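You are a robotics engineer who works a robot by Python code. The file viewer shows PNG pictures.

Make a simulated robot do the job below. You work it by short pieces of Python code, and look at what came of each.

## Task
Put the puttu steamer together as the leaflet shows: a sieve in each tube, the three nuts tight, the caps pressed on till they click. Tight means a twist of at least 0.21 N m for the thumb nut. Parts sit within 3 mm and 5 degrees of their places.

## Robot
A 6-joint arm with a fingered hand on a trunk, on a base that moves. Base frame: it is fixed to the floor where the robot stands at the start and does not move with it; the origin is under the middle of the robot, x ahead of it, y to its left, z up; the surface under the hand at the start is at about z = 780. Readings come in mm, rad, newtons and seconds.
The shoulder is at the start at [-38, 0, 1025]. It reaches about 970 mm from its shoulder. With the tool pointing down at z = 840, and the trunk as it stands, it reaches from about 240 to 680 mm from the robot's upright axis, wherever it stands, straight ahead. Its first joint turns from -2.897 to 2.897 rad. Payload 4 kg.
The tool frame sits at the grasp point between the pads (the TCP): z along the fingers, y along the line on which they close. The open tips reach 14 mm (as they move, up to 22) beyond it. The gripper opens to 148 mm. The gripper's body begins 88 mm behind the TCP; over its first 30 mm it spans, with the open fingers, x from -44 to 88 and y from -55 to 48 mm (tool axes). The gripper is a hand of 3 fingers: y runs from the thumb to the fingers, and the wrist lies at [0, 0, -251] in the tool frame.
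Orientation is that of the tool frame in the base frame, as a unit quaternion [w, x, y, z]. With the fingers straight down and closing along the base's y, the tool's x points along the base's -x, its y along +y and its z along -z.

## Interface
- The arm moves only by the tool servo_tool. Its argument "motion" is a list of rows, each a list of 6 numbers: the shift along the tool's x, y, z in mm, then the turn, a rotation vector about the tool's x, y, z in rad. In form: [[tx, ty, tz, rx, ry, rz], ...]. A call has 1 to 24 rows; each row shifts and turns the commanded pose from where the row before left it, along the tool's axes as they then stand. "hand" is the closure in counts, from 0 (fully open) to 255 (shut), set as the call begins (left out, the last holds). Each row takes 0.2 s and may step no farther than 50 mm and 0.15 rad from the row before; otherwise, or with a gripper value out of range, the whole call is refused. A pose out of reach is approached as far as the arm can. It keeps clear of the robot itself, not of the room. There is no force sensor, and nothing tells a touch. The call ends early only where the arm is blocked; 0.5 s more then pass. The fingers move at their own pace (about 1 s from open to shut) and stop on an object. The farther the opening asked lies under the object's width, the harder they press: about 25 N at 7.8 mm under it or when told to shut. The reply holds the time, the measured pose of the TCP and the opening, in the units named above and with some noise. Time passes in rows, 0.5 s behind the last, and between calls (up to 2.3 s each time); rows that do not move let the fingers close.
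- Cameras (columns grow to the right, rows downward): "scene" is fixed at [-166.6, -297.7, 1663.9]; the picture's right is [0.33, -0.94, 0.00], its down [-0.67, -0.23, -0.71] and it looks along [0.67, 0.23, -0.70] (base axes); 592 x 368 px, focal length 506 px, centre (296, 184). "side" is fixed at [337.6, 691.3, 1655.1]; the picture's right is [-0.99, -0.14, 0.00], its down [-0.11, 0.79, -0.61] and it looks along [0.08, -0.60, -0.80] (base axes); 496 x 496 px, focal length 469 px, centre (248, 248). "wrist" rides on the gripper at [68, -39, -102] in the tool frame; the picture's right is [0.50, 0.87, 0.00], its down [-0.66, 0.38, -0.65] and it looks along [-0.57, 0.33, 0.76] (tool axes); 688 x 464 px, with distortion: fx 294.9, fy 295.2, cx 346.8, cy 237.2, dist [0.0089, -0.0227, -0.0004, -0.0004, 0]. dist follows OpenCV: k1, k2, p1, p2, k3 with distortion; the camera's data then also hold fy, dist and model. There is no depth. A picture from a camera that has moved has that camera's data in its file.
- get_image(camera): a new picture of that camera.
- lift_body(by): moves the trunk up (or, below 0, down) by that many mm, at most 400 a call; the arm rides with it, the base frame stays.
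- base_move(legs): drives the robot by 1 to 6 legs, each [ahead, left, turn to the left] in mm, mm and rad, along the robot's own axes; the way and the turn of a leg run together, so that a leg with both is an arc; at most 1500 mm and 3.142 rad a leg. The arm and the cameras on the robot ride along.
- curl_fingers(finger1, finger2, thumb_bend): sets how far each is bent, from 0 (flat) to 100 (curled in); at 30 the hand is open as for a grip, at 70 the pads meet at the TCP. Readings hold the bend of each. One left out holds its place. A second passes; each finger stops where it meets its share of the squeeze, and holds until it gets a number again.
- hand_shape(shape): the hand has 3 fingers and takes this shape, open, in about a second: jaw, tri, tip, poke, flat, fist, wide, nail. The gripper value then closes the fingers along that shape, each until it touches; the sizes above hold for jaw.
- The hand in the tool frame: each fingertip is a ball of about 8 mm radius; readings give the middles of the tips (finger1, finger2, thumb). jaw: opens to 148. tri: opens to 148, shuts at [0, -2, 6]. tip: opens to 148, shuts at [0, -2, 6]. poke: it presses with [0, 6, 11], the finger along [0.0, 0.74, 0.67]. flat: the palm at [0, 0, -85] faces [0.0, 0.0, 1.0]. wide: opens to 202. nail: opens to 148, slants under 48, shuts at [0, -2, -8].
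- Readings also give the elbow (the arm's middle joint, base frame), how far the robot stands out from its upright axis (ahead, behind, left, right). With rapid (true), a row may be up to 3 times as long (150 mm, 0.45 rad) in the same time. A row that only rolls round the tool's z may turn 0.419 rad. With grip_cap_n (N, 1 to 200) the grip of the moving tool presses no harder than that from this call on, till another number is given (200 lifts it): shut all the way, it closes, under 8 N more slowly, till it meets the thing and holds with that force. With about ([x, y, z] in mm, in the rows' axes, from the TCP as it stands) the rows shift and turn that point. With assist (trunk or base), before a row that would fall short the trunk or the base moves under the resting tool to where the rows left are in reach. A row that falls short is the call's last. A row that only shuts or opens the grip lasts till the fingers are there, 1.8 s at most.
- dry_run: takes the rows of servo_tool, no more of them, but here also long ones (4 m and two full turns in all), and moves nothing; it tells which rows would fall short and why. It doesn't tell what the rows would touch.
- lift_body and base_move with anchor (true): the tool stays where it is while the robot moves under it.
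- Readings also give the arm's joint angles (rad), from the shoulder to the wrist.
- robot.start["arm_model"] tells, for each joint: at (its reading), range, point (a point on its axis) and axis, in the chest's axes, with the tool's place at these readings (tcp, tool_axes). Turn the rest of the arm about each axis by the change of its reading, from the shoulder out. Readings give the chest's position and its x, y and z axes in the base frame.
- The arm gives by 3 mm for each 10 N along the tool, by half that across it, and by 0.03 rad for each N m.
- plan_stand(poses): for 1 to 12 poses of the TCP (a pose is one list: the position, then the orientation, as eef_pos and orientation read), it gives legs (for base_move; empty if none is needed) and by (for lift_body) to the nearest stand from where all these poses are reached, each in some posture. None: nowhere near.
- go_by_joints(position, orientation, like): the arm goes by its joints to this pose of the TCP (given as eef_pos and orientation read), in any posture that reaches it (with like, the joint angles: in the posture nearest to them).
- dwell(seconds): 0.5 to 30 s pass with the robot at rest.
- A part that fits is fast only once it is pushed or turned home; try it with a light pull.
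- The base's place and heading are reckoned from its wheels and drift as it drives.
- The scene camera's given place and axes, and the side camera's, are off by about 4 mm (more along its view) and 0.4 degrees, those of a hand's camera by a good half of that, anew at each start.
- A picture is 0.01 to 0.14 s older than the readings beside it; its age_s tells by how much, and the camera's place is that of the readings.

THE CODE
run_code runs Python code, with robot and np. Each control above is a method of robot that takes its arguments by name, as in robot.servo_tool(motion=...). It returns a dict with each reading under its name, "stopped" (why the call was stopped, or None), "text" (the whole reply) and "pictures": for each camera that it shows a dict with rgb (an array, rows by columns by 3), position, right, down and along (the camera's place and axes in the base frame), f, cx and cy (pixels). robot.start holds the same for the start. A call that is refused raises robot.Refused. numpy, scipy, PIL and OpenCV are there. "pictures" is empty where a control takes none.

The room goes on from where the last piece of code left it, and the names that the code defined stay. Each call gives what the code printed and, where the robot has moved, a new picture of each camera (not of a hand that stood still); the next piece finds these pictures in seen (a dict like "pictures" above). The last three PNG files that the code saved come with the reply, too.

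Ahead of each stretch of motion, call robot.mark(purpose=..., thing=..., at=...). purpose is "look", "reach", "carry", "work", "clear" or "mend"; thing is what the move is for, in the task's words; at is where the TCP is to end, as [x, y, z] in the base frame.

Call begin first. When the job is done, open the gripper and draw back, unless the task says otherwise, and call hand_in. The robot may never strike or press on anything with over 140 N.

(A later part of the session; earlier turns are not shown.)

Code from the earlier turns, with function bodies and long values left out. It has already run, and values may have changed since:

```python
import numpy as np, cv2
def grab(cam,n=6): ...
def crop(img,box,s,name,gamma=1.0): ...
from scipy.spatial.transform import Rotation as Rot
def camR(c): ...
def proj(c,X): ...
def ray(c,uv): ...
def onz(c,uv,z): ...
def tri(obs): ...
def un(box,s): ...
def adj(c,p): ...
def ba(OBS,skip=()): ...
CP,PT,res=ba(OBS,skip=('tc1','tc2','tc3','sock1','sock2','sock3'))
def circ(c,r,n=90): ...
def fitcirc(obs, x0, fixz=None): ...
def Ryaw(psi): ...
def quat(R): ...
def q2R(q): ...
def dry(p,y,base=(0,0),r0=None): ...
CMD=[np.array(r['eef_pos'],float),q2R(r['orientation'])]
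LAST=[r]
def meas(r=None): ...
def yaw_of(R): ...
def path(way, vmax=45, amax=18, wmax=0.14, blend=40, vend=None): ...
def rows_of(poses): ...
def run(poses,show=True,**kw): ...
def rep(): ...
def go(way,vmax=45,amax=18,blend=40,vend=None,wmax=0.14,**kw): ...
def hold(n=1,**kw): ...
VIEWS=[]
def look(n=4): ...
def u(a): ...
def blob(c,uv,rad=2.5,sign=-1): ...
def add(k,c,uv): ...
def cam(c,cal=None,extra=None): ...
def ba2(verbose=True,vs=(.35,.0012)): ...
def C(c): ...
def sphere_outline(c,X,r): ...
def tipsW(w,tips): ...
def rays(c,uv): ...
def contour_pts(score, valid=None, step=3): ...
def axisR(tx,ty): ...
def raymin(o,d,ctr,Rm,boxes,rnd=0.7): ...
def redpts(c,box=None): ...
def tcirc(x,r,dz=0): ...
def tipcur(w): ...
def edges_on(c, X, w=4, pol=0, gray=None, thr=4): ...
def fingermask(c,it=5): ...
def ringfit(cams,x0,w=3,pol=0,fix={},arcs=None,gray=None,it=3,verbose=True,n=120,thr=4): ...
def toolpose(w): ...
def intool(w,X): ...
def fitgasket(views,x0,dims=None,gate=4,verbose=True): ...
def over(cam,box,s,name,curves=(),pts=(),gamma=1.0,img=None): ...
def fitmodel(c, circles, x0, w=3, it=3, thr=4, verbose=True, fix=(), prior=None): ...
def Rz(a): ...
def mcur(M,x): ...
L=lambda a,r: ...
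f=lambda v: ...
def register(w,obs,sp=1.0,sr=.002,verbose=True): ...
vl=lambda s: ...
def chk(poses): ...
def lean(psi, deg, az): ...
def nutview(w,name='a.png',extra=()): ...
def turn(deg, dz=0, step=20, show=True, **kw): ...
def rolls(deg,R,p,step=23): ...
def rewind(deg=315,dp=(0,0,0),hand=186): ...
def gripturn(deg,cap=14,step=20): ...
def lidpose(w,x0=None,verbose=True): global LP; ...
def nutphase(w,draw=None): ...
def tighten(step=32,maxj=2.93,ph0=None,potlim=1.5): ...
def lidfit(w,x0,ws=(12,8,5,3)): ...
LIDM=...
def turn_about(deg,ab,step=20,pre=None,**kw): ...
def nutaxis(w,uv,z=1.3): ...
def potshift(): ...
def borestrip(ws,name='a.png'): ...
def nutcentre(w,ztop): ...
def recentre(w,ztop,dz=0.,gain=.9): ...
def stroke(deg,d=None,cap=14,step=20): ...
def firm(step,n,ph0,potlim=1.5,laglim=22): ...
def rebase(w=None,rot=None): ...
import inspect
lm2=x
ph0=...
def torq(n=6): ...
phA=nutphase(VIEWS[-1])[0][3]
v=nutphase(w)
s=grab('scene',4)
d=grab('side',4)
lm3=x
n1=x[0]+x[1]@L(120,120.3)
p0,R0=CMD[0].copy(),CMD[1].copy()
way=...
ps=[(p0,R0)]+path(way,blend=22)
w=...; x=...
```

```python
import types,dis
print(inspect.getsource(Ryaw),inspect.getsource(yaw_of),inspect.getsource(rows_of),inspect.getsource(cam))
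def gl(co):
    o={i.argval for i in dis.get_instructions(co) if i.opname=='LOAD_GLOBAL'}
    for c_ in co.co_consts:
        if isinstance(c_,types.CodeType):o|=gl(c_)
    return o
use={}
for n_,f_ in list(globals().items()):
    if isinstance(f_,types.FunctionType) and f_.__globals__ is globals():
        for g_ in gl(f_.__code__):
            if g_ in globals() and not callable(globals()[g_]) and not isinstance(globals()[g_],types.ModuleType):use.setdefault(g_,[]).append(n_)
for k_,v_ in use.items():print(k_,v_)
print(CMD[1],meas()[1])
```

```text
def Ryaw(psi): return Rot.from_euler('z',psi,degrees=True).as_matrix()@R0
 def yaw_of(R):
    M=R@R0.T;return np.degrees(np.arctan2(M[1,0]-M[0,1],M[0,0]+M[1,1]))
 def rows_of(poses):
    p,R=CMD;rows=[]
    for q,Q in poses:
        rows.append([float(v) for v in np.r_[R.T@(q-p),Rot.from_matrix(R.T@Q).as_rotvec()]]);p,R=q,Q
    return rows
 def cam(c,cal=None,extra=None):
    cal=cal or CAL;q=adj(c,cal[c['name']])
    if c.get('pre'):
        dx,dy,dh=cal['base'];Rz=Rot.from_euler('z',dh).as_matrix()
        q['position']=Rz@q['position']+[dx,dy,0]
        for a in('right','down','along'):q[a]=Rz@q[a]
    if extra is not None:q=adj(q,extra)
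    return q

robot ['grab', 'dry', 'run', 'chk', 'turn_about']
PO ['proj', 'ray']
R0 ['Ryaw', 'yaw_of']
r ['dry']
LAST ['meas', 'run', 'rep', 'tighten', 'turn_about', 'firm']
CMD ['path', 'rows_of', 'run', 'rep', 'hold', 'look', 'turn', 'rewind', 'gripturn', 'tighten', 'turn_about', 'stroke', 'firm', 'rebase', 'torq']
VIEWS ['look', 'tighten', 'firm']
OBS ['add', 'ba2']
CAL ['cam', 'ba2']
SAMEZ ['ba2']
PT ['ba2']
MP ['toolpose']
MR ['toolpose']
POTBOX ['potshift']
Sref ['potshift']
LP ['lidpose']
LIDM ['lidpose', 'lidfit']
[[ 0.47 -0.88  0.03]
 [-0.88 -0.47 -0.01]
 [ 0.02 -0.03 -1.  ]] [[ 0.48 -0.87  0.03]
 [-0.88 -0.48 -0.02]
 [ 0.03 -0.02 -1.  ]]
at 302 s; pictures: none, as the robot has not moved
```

```python
R0=np.diag([-1.,1.,-1.])
pa,Ra=CMD[0].copy(),CMD[1].copy();print(pa,yaw_of(Ra),LAST[0]['joint angles'])
# true yaw is about -242 (=118); wind back on the way
way=[(pa+[0,0,42],Ra),(np.r_[(pa[:2]+n1[:2])/2,970],Ryaw(-185)),(np.r_[n1[:2],964],Ryaw(-132)),(np.r_[n1[:2],942],Ryaw(-130))]
ps=[(pa,Ra)]+path(way,blend=22);print(len(ps))
if chk(ps) and chk(ps+[(ps[-1][0]+[0,0,-20],Ryaw(-130-k)) for k in (0,30,60,90,110)]):
    robot.mark(purpose='reach',thing='first thumb nut',at=[float(n1[0]),float(n1[1]),923])
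    run(ps,hand=174)
    w=look(4);x=lidfit(w,lm3);print(x[0]+x[1]@L(120,120.3))
    over(C(w),(250,60,450,270),5,'a.png',[circ(np.r_[n1[:2],922.8],15.5),circ(np.r_[n1[:2],925.3],3.5)],gamma=.7)
```

```text
[471.32 -40.83 925.34] 118.0000000000004 [0.197, 0.414, 0.0, 2.019, 0.035, 0.552, 2.417]
19
every row is in reach
every row is in reach
t 307.4 pos [272.1 -94.3 943.6] err [ 0.28 -2.75  1.6 ] rot err deg [0.31 0.15 0.16] yaw -129.8 w 46.7 tips [[27.3, 15.2, 6.0], [-27.6, 16.4, 6.2], [0.5, -32.1, 6.3]] j [0.536, 0.098, 0.0, 2.532, 0.155, 0.415, 0.021]
fit [ 389.67 -126.57  907.64] tilt [-0.01 -0.28] yaw 42.25 n 312 med 0.41
   lugs z [908.1, 907.1, 907.8] tool z 942.5 yaw -130
[275.09 -89.9  907.07]
at 307 s; pictures: scene, wrist, side, a.png
```

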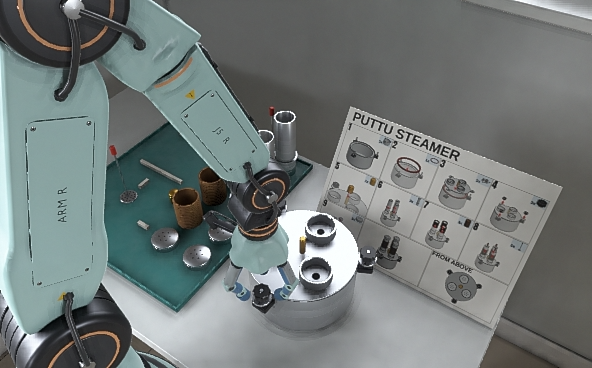

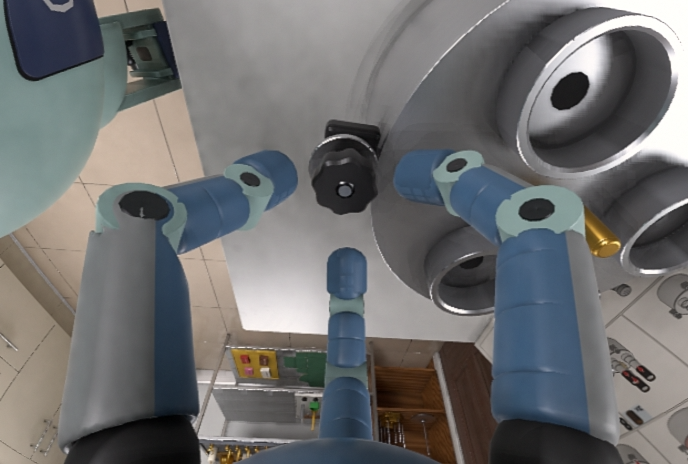

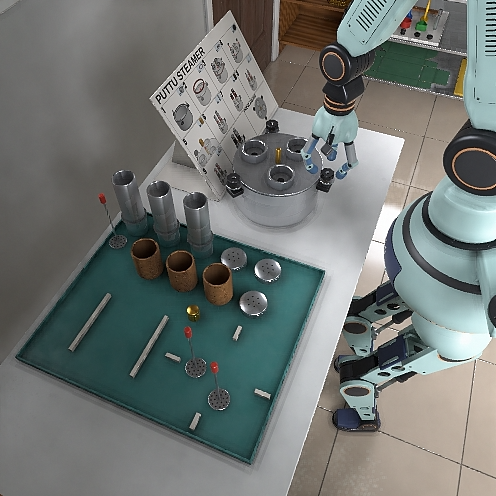

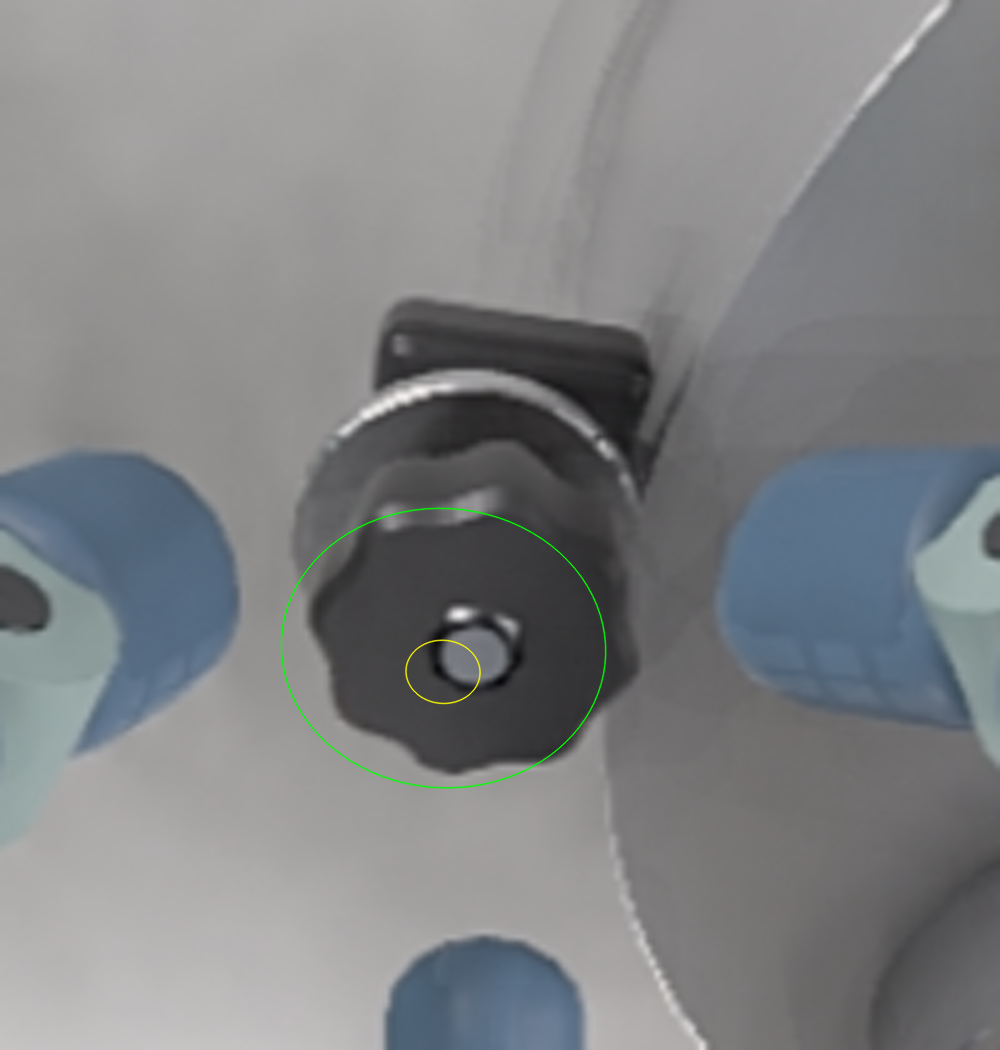

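```python
U=un((250,60,450,270),5)
p,R=toolpose(w);S=onz(C(w),U(477,655),924.8);print(S,p,S-p)
t=CMD[0]+np.r_[(S-p)[:2],923.2-(p[2]+meas()[0][2])/2]
go([(np.r_[t[:2],t[2]+9],None),(t,None)],vmax=12,amax=8,blend=4)
w=look(3);ph=nutphase(w);print(ph);dd=recentre(w,922.5,dz=.5);print(dd)
nutview(w,'a.png');
```

```text
[275.29 -90.56 924.8 ] [275.18 -92.6  942.53] [  0.11   2.04 -17.73]
t 308.9 pos [274.8 -90.6 922.7] err [ 2.87 -1.09  0.56] rot err deg [0.31 0.15 0.05] yaw -129.9 w 46.7 tips [[27.3, 15.2, 6.0], [-27.6, 16.4, 6.2], [0.5, -32.1, 6.3]] j [0.518, 0.166, 0.0, 2.546, 0.185, 0.335, 0.007]
(array([-3.88,  1.24,  0.  , 12.18]), np.float64(-52.999556132485516))
nut off [-1.4  -3.12  1.32] phase 12.2
[-1.26 -2.81  1.19]
at 309 s; pictures: scene, wrist, side, a.png
```

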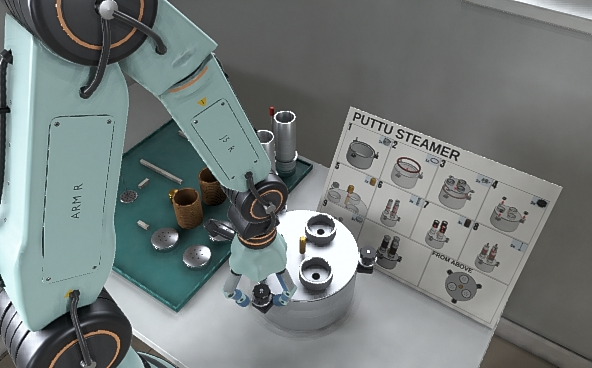

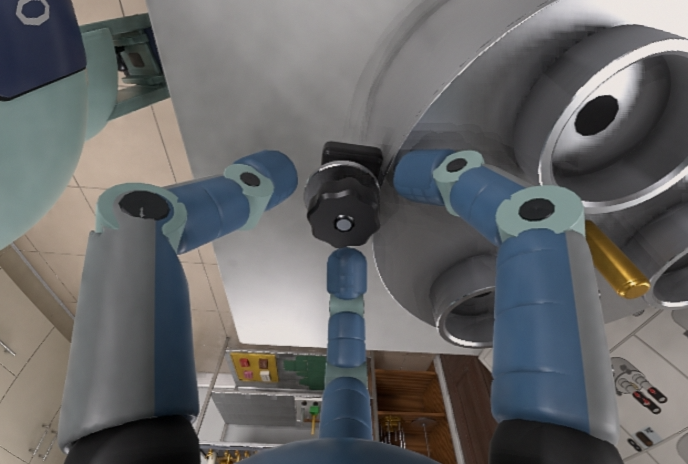

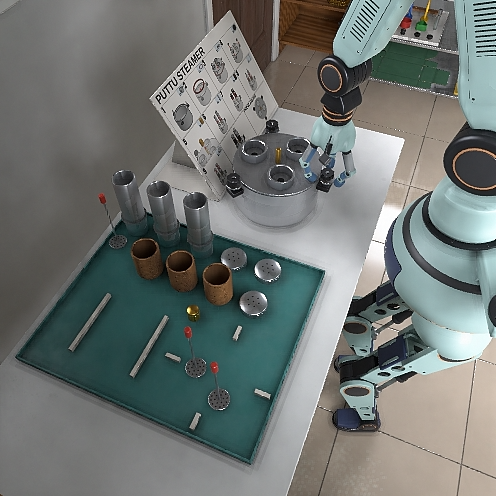

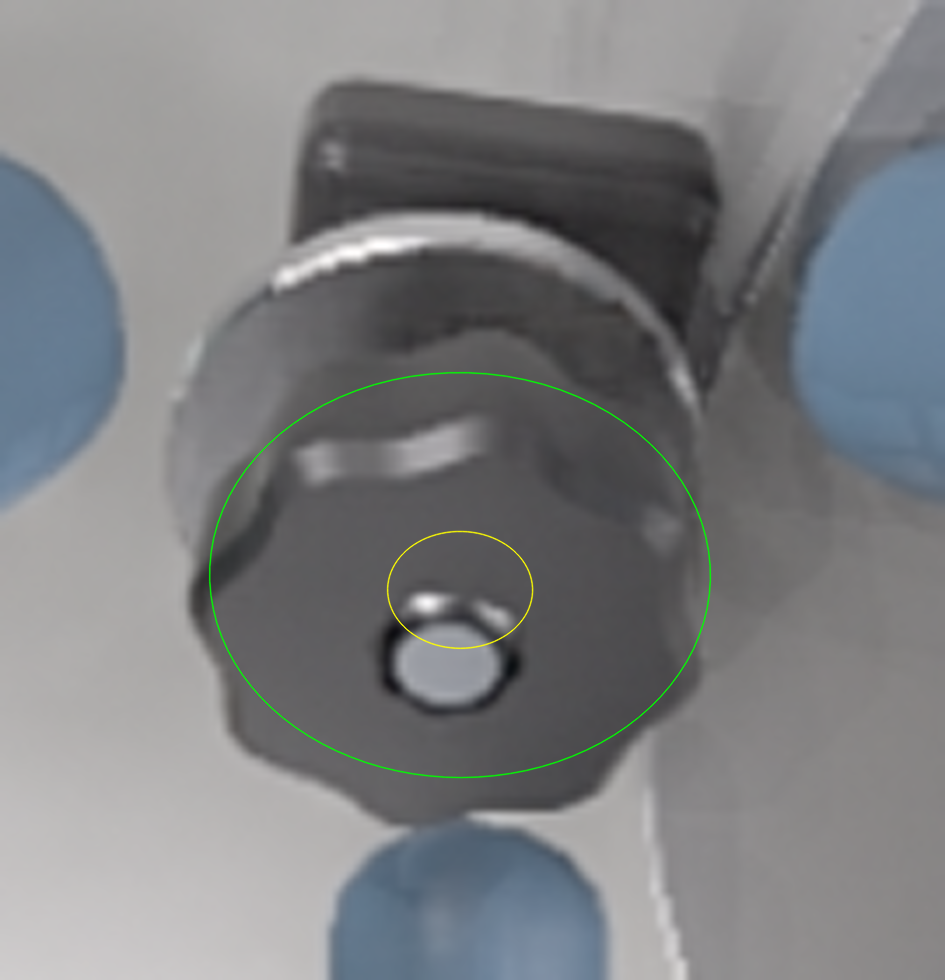

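```python
robot.mark(purpose='work',thing='first thumb nut',at=[273,-93,923])
POTBOX=(358,243,378,272);Sref=grab('scene',4)
run([(CMD[0]+[-1.3,-2.9,1.0],CMD[1])],show=False,hand=186)
hold(1,hand=255,grip_cap_n=20)
w=look(3);v=nutphase(w);print(v,potshift());ph0=v[0][3]
firm(16,3,ph0,potlim=1.5,laglim=14)
nutview(VIEWS[-1],'a.png');
```

```text
t 310.8 pos [273.9 -95.7 921.2] err [ 3.27 -3.29 -1.94] rot err deg [0.31 0.15 0.05] yaw -129.9 w 31.3 tips [[18.0, 11.1, 3.9], [-13.7, 8.7, 4.9], [0.0, -21.6, 3.8]] j [0.532, 0.166, 0.0, 2.545, 0.187, 0.337, -0.009]
(array([ 0.8 , -0.57, -0.2 , 11.82]), np.float64(-50.53161107480959)) [array([-0.01,  0.02], dtype=float32)]
turned 16 lag -6.0 [ 1.04 -0.78  0.5 ] pot [-0.5   0.56] yaw err 0.08 0.11 z 920.8 [[19.5, 8.6, 4.3], [-12.9, 9.4, 5.1], [0.0, -21.6, 3.8]]
turned 32 lag -7.5 [ 1.42 -1.36 -0.04] pot [-0.48  0.66] yaw err 0.19 0.18 z 920.2 [[19.5, 8.6, 4.3], [-12.8, 9.2, 5.3], [0.0, -21.6, 3.8]]
turned 48 lag -8.9 [ 0.38 -0.89  1.18] pot [-0.53  0.59] yaw err 0.86 0.70 z 922.2 [[19.5, 8.6, 4.3], [-12.8, 9.2, 5.3], [0.0, -21.6, 3.8]]
at 313 s; pictures: scene, wrist, side, a.png
```

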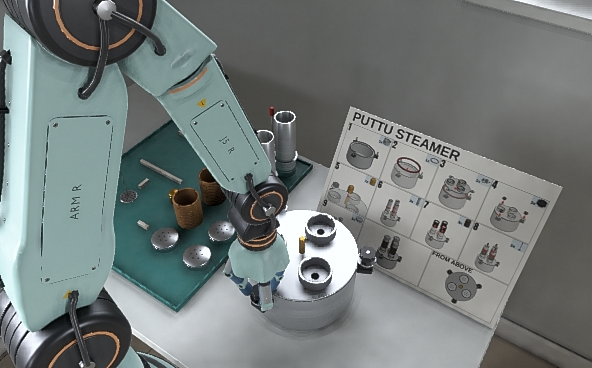

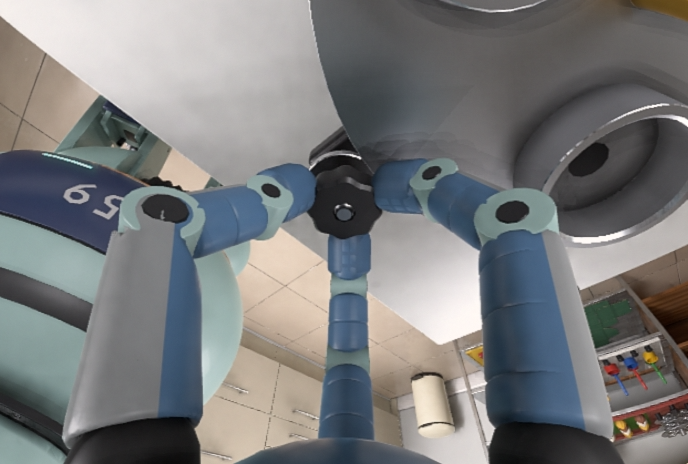

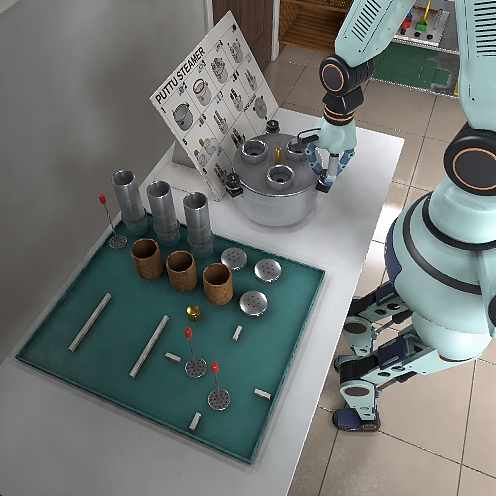

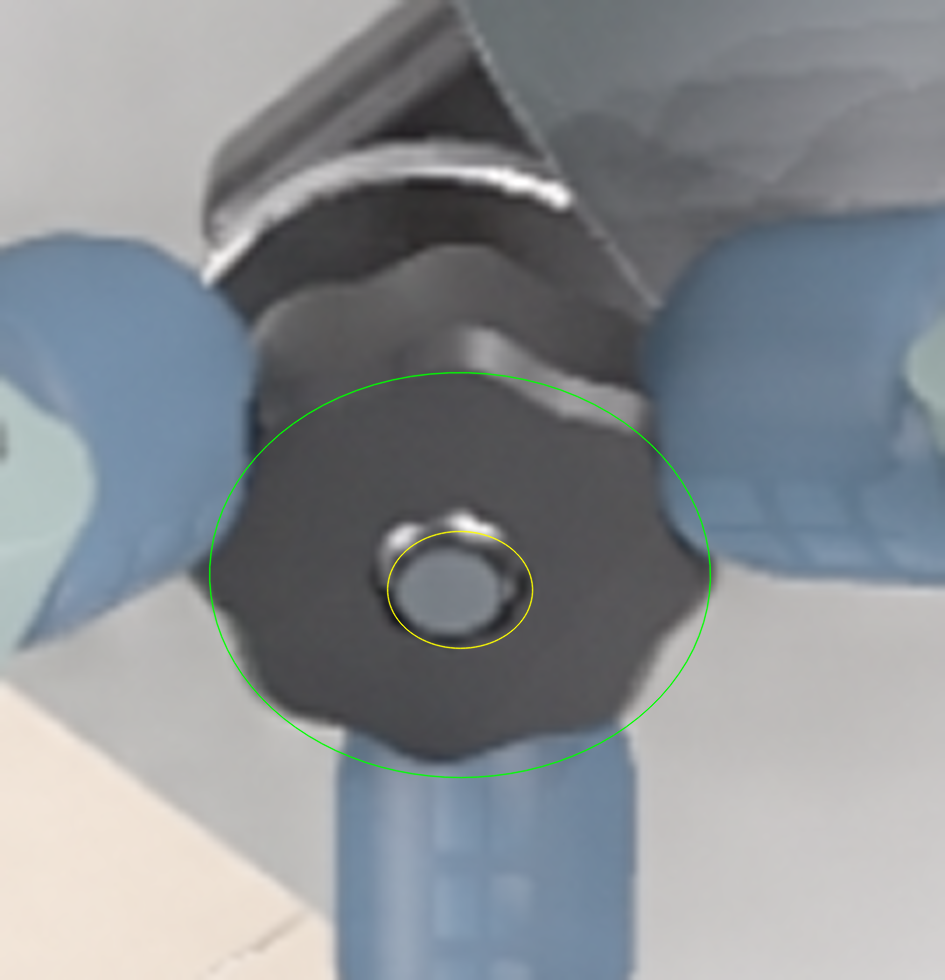

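```python
firm(12,1,ph0,potlim=1.5,laglim=24)
nutview(VIEWS[-1],'a.png');print(potshift())
```

```text
turned 12 lag -9.1 [-0.28 -1.22  2.02] pot [0.28 0.04] yaw err 0.60 0.59 z 921.1 [[19.5, 8.6, 4.3], [-12.8, 9.2, 5.3], [-0.1, -22.7, 3.9]]
[array([-0.28,  0.67], dtype=float32)]
at 314 s; pictures: scene, wrist, side, a.png
```

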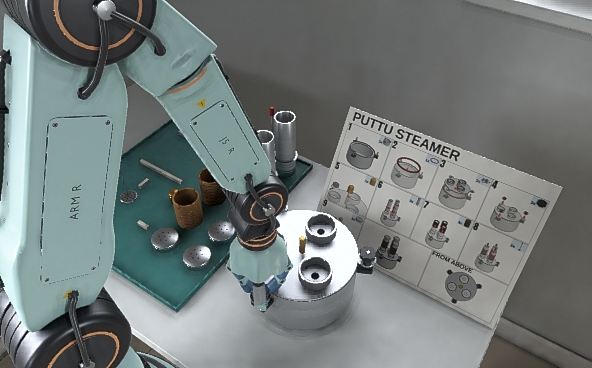

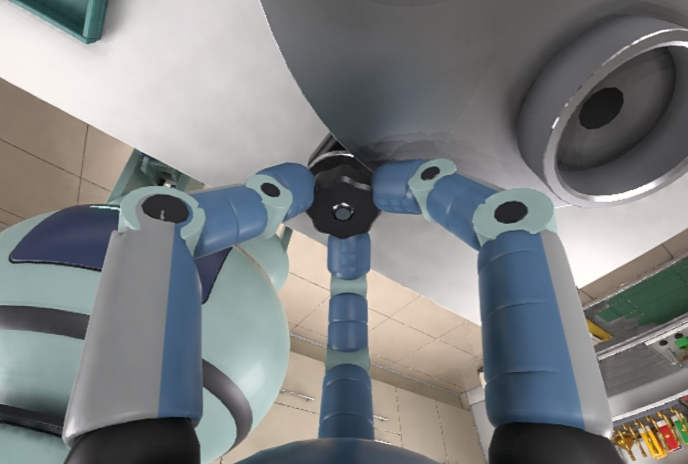

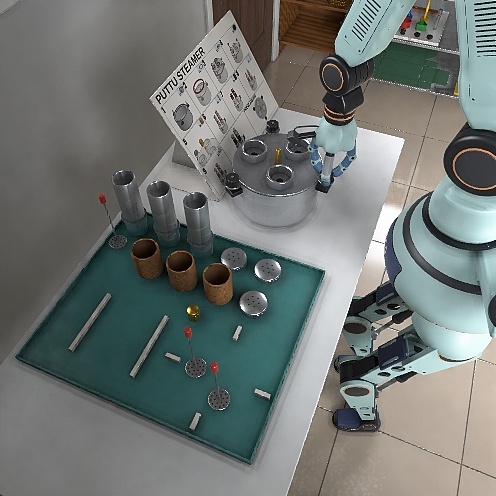

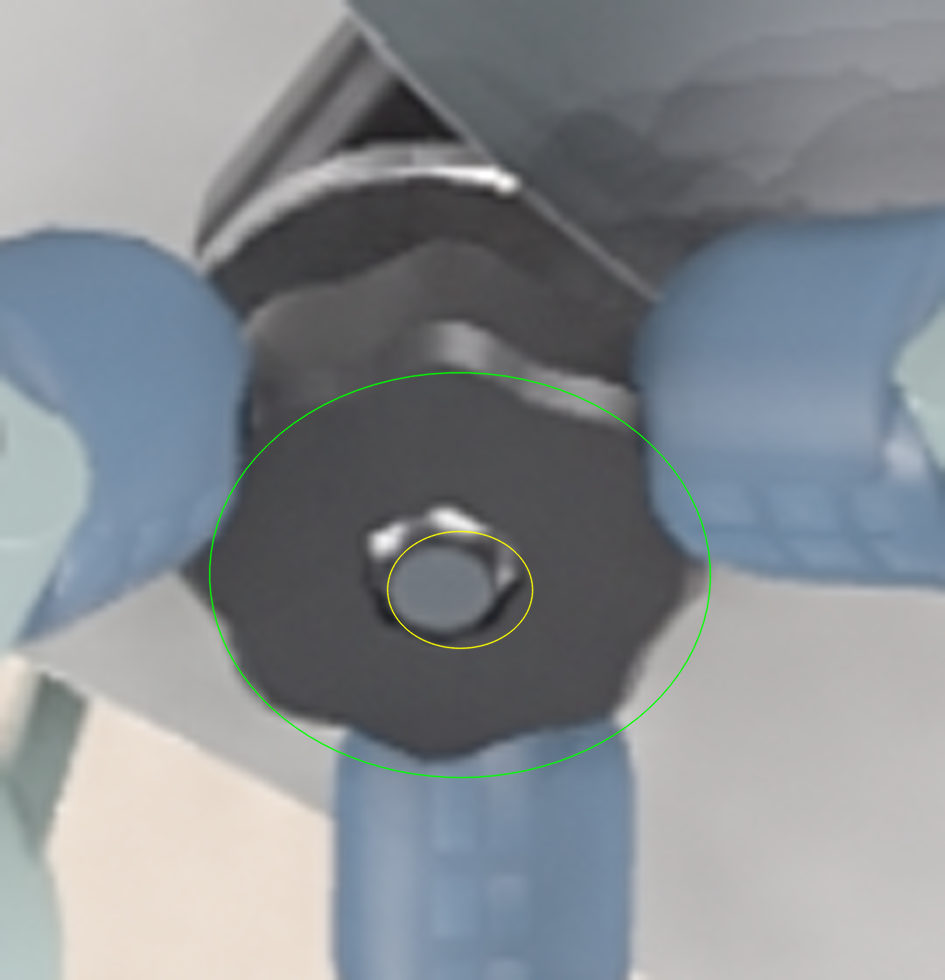

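```python
for i in range(3):
    s0=potshift()[0]
    turn(15,show=False);w=look(2);v,_=nutphase(w);s1=potshift()[0]
    ye=np.degrees(Rot.from_matrix(meas()[1]@CMD[1].T).as_rotvec())[2];ye2=np.degrees(Rot.from_matrix(toolpose(w)[1]@CMD[1].T).as_rotvec())[2]
    print(v,s1-s0,ye,ye2,LAST[0]['fingertips'],meas()[0])
    if (ye+ye2)/2>.85 or np.abs(s1-s0).max()>.8:break
nutview(VIEWS[-1],'a.png');
```

```text
[-0.46 -1.68  2.15 -1.16] [ 0.07 -0.13] 0.8745067750479557 0.8097344763428116 [[17.8, 9.6, 3.8], [-12.8, 9.2, 5.3], [-0.1, -22.7, 3.9]] [270.  -90.8 921.6]
[-0.88 -1.96  2.29 -4.32] [ 0.63 -0.03] 1.2089328719794095 1.2296225923561819 [[17.8, 9.6, 3.8], [-13.2, 9.1, 4.6], [-0.1, -24.5, 3.7]] [270.2 -91.1 921.5]
at 315 s; pictures: scene, wrist, side, a.png
```

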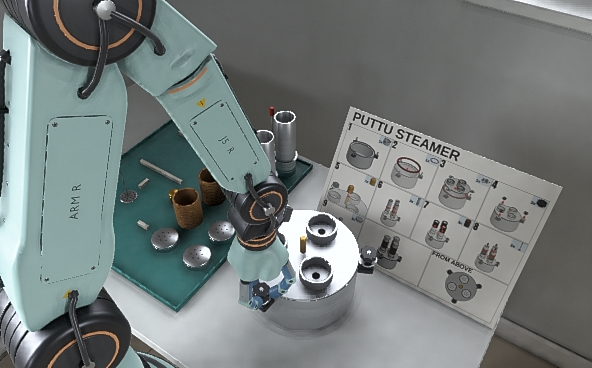

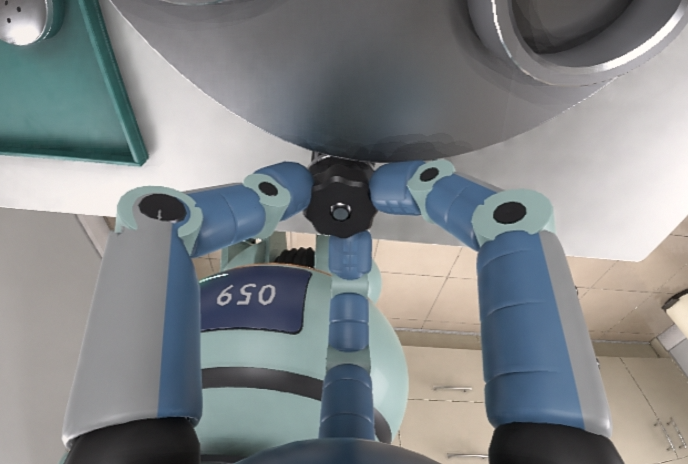

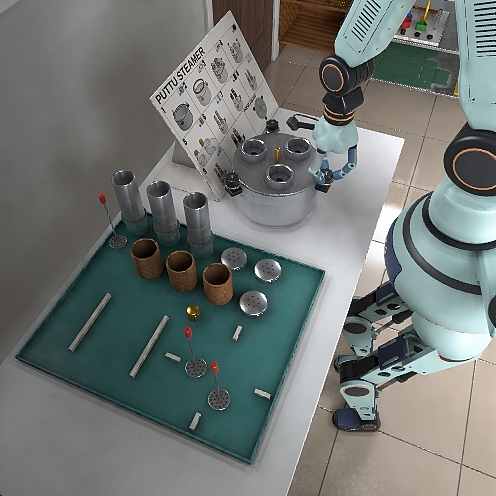

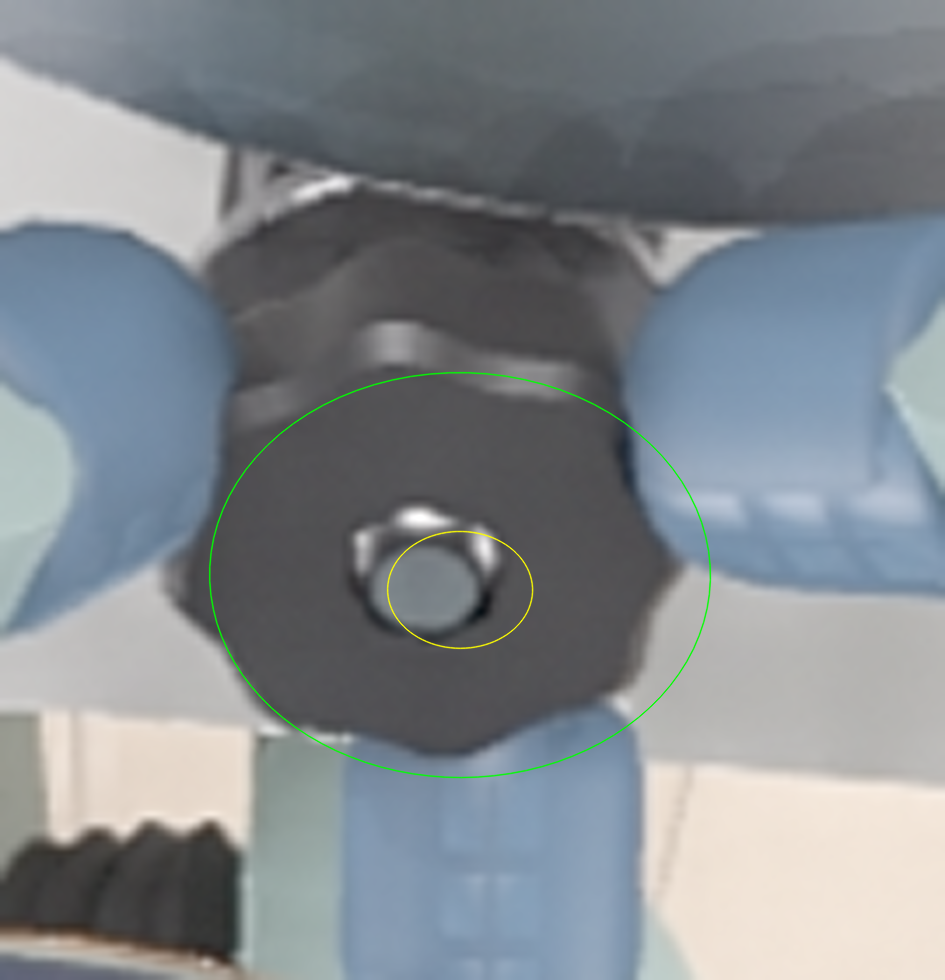

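```python
def onplane(w,uv,az,side):
    # point on the side face of a finger whose plane has azimuth az in the tool frame
    p,R=toolpose(w);c=C(w);o=(c['position']-p)@R;dv=ray(c,np.array(uv,float))@R
    e=np.r_[u(az),0];n=np.r_[u(az+90),0];t=(side-o@n)/(dv@n);X=o+t*dv
    return np.array([X@e,X[2]])
wv=VIEWS[-1]
# picture right finger = finger1 (tool az 30); picture left = thumb (az -90)
for name,uv,az,sd in (('f1 knuckle open',(537,209),30,-11),('f1 distal open',(456,165),30,-10),('th knuckle open',(143,205),-90,11),('th distal open',(250,179),-90,10),
                      ('f1 knuckle nut',(511,212),30,-11),('f1 distal nut',(429,175),30,-10),('th knuckle nut',(163,207),-90,11),('th distal nut',(267,189),-90,10)):
    print(name,onplane(wv,uv,az,sd))
print(len(VIEWS));print([ (i,round(v['r']['grip_width'],1)) for i,v in enumerate(VIEWS) if 'r' in v][:40])
```

```text
f1 knuckle open [ 56.58 -46.85]
f1 distal open [ 46.8  -14.84]
th knuckle open [ 58.34 -46.9 ]
th distal open [ 40.58 -18.57]
f1 knuckle nut [ 51.79 -44.75]
f1 distal nut [ 38.08 -13.49]
th knuckle nut [ 54.87 -45.21]
th distal nut [ 34.68 -19.72]
111
Traceback (most recent call last):
  File "code104", line 11, in <module>
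    print(len(VIEWS));print([ (i,round(v['r']['grip_width'],1)) for i,v in enumerate(VIEWS) if 'r' in v][:40])
                                       ~~~~~~^^^^^^^^^^^^^^
KeyError: 'grip_width'
at 315 s; pictures: none, as the robot has not moved
```

```python
pa,Ra=CMD[0].copy(),CMD[1].copy();print(pa,yaw_of(Ra))
W=PT['weight']
way=[(pa+[0,0,48],Ra),(np.r_[400,85,968],Ryaw(-205)),(np.r_[W[:2]+[-3,0],945],Ryaw(-194)),(np.r_[W[:2]+[-1,1],880],Ryaw(-194))]
ps=[(pa,Ra)]+path(way,blend=30);print(len(ps))
if chk(ps):
    robot.mark(purpose='reach',thing='weight',at=[521,234,815])
    run(ps,hand=184)
    w=look(4);p,R=toolpose(w);print(p)
    over(C(w),(250,60,450,270),5,'a.png',[circ(W,12),circ(np.r_[W[:2],791],12)],gamma=.7)
    over(C(w),(0,0,688,464),2,'b.png',[circ(PT[k],29.3) for k in('sl1','sl2','sl3')]+[circ(PT[k],24) for k in('tube1','tube2','tube3')],gamma=.7)
```

```text
[270.63 -92.41 923.14] 140.00000000000003
15
every row is in reach
t 319.5 pos [522.8 236.2 878.3] err [ 2.82  0.96 -1.7 ] rot err deg [-0.1   0.13 -0.14] yaw 165.9 w 41.1 tips [[24.1, 13.8, 6.6], [-25.5, 14.0, 6.1], [0.0, -28.3, 6.9]] j [-0.367, 0.66, 0.0, 1.71, -0.073, 0.663, 2.241]
[524.34 235.9  879.67]
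at 320 s; pictures: scene, wrist, side, a.png, b.png
```

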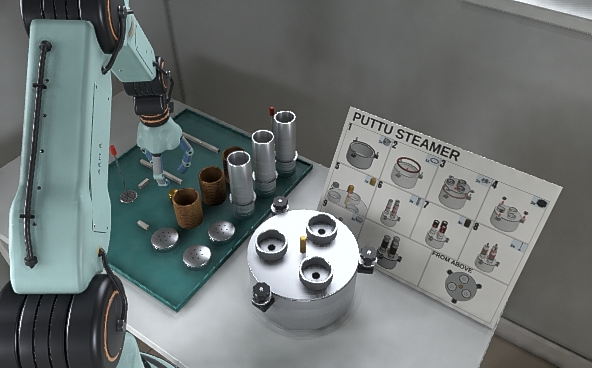

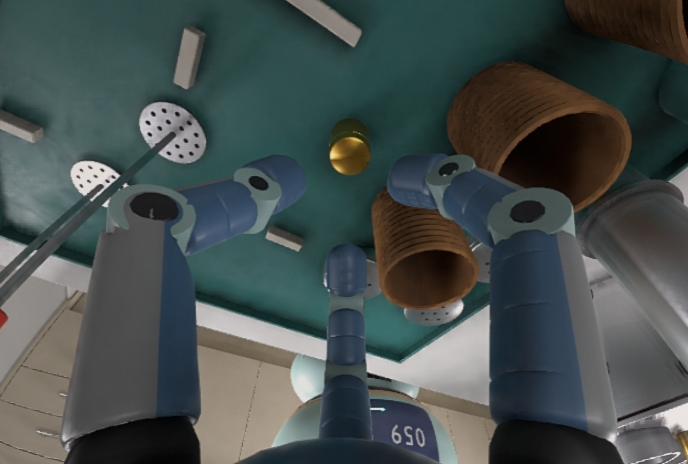

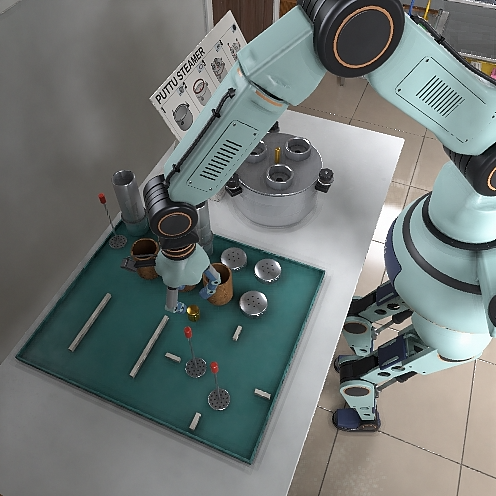

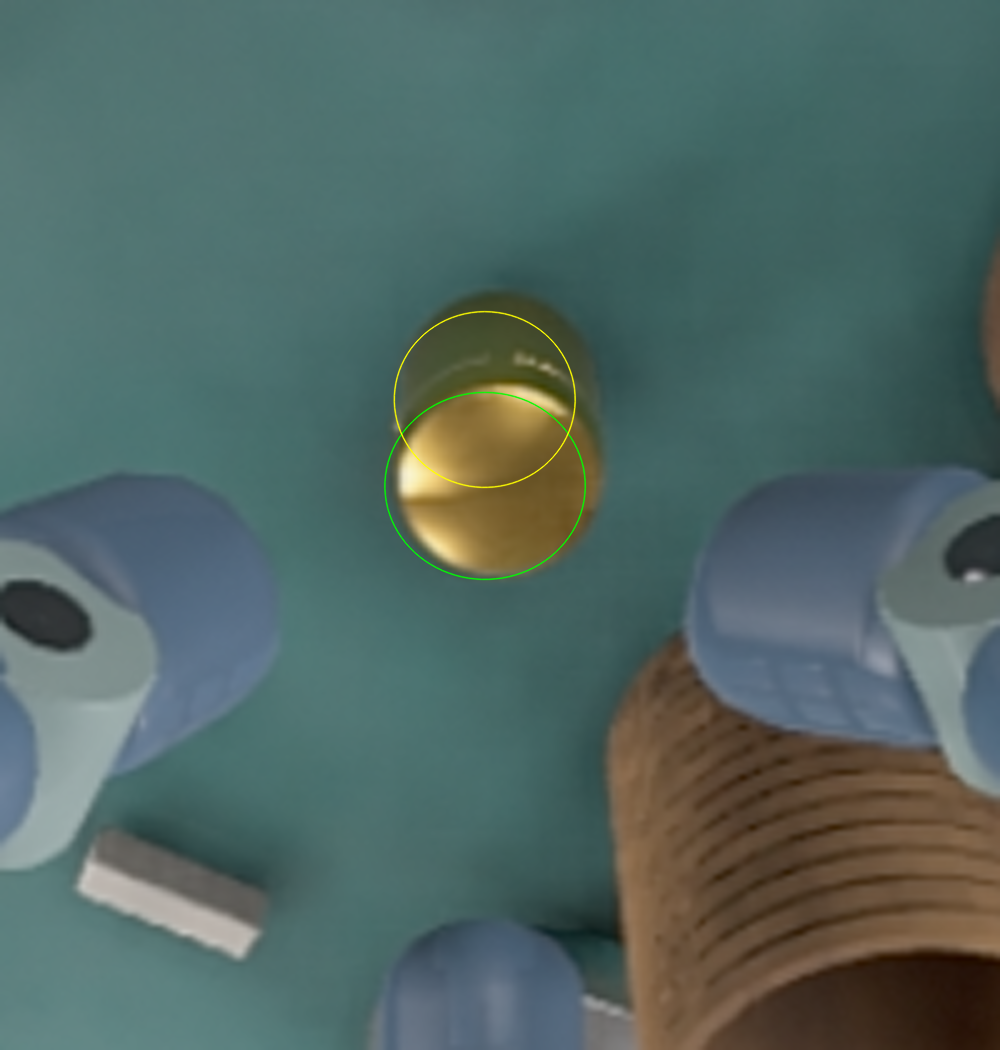

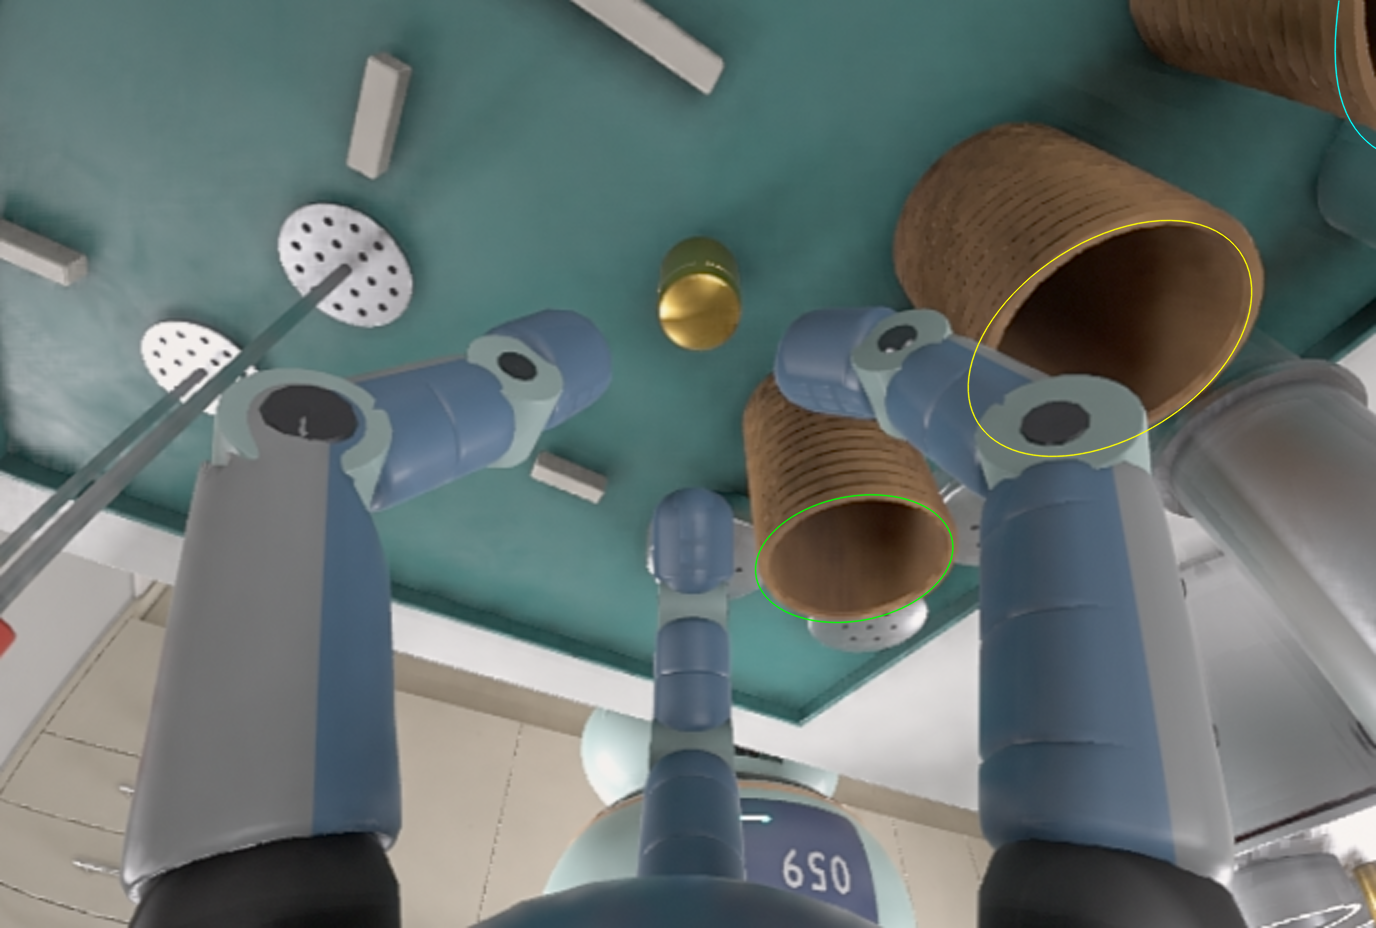

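```python
p,R=toolpose(w);S=onz(C(w),U(500,479),816.3);print(S,S-p)
t=CMD[0]+np.r_[(S-p)[:2],0];t[2]=827
go([(t+[0,0,25],None),(t,None)],vmax=22,amax=10,blend=10,hand=190)
w=look(4);p,R=toolpose(w);print(p)
over(C(w),(250,60,450,270),5,'a.png',[circ(S,12.3),circ(np.r_[S[:2],791],13),circ(np.r_[p[:2],816.3],12.3)],gamma=.7);
```

```text
[522.78 232.84 816.3 ] [ -1.56  -3.05 -63.37]
t 320.9 pos [521.4 232.1 827.1] err [ 2.98 -0.08  0.1 ] rot err deg [-0.1   0.13 -0.14] yaw 165.9 w 37.9 tips [[23.2, 13.5, 5.4], [-22.0, 14.0, 6.4], [-0.2, -26.9, 6.1]] j [-0.356, 0.757, 0.0, 1.709, -0.082, 0.564, 2.241]
[522.42 232.13 826.46]
at 321 s; pictures: scene, wrist, side, a.png
```

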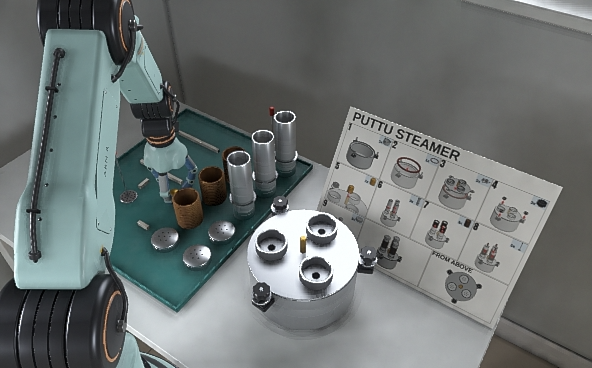

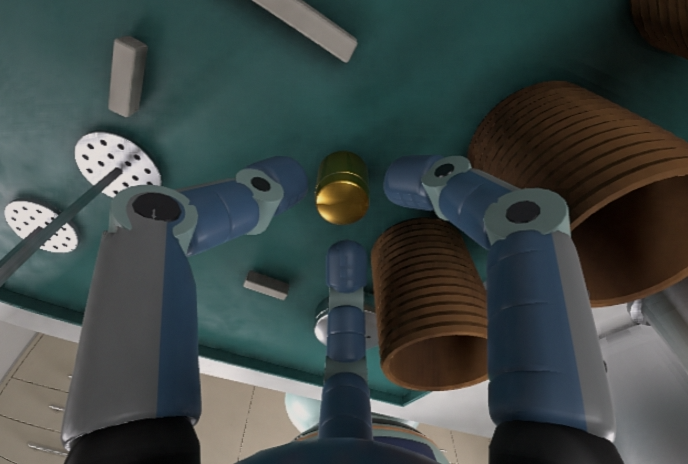

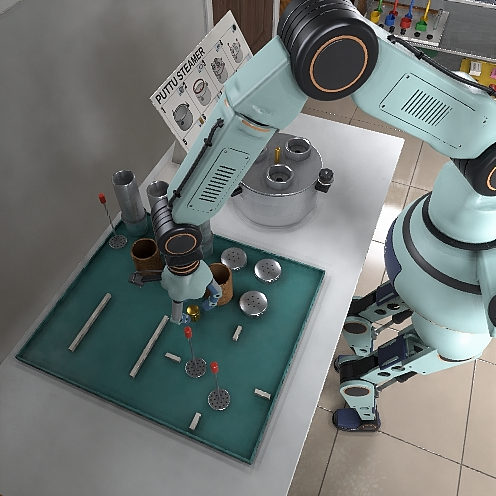

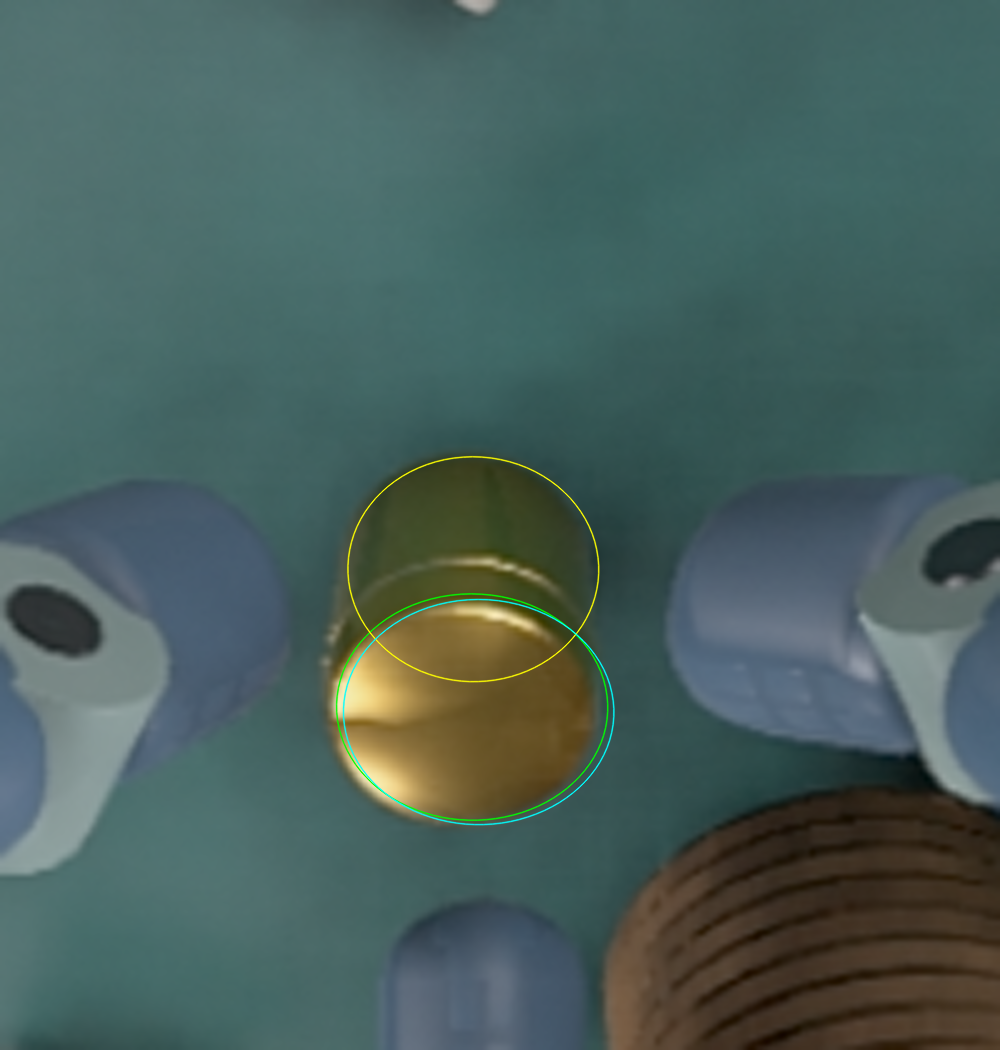

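```python
S=onz(C(w),U(463,712),816.3);print(S-p)
t=CMD[0]+np.r_[(S-p)[:2],0];t[2]=811.5
go([(t,None)],vmax=10,amax=8)
hold(1,hand=255,grip_cap_n=8)
w0=look(3)
robot.mark(purpose='carry',thing='weight',at=[387,-128,950])
go([(t+[0,0,25],None)],vmax=12,amax=8,vend=10)
w=look(4);p,R=toolpose(w)
over(C(w0),(270,120,420,270),6,'a.png',[toolpose(w0)[0]+circ([0,0,z_],r_)@toolpose(w0)[1].T for z_,r_ in((-5,12),(20,13))],gamma=.7)
over(C(w),(270,120,420,270),6,'b.png',[p+circ([0,0,z_],r_)@R.T for z_,r_ in((-5,12),(20,13))],gamma=.7);print(toolpose(w0)[0],p)
```

```text
[  0.29   1.52 -10.16]
t 321.9 pos [521.2 233.7 810.6] err [ 2.49 -0.01 -0.9 ] rot err deg [-0.1   0.13 -0.14] yaw 165.9 w 37.9 tips [[23.2, 13.5, 5.4], [-22.0, 14.0, 6.4], [-0.2, -26.9, 6.1]] j [-0.356, 0.794, 0.0, 1.696, -0.084, 0.543, 2.246]
t 323.2 pos [521.1 233.7 810.5] err [ 2.39 -0.01 -1.  ] rot err deg [-0.1   0.13 -0.14] yaw 165.9 w 20.3 tips [[15.0, 7.4, 6.5], [-15.2, 9.1, 6.0], [-0.1, -18.9, 5.9]] j [-0.356, 0.794, 0.0, 1.696, -0.084, 0.541, 2.246]
t 324.3 pos [521.3 233.7 835.5] err [ 2.59 -0.01 -1.  ] rot err deg [-0.23  0.03 -0.14] yaw 165.9 w 20.5 tips [[15.1, 9.3, 6.1], [-15.2, 9.1, 6.0], [-0.1, -18.9, 5.9]] j [-0.36, 0.74, 0.0, 1.709, -0.08, 0.581, 2.243]
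[522.85 233.68 809.8 ] [522.22 233.7  835.11]
at 324 s; pictures: scene, wrist, side, a.png, b.png
```

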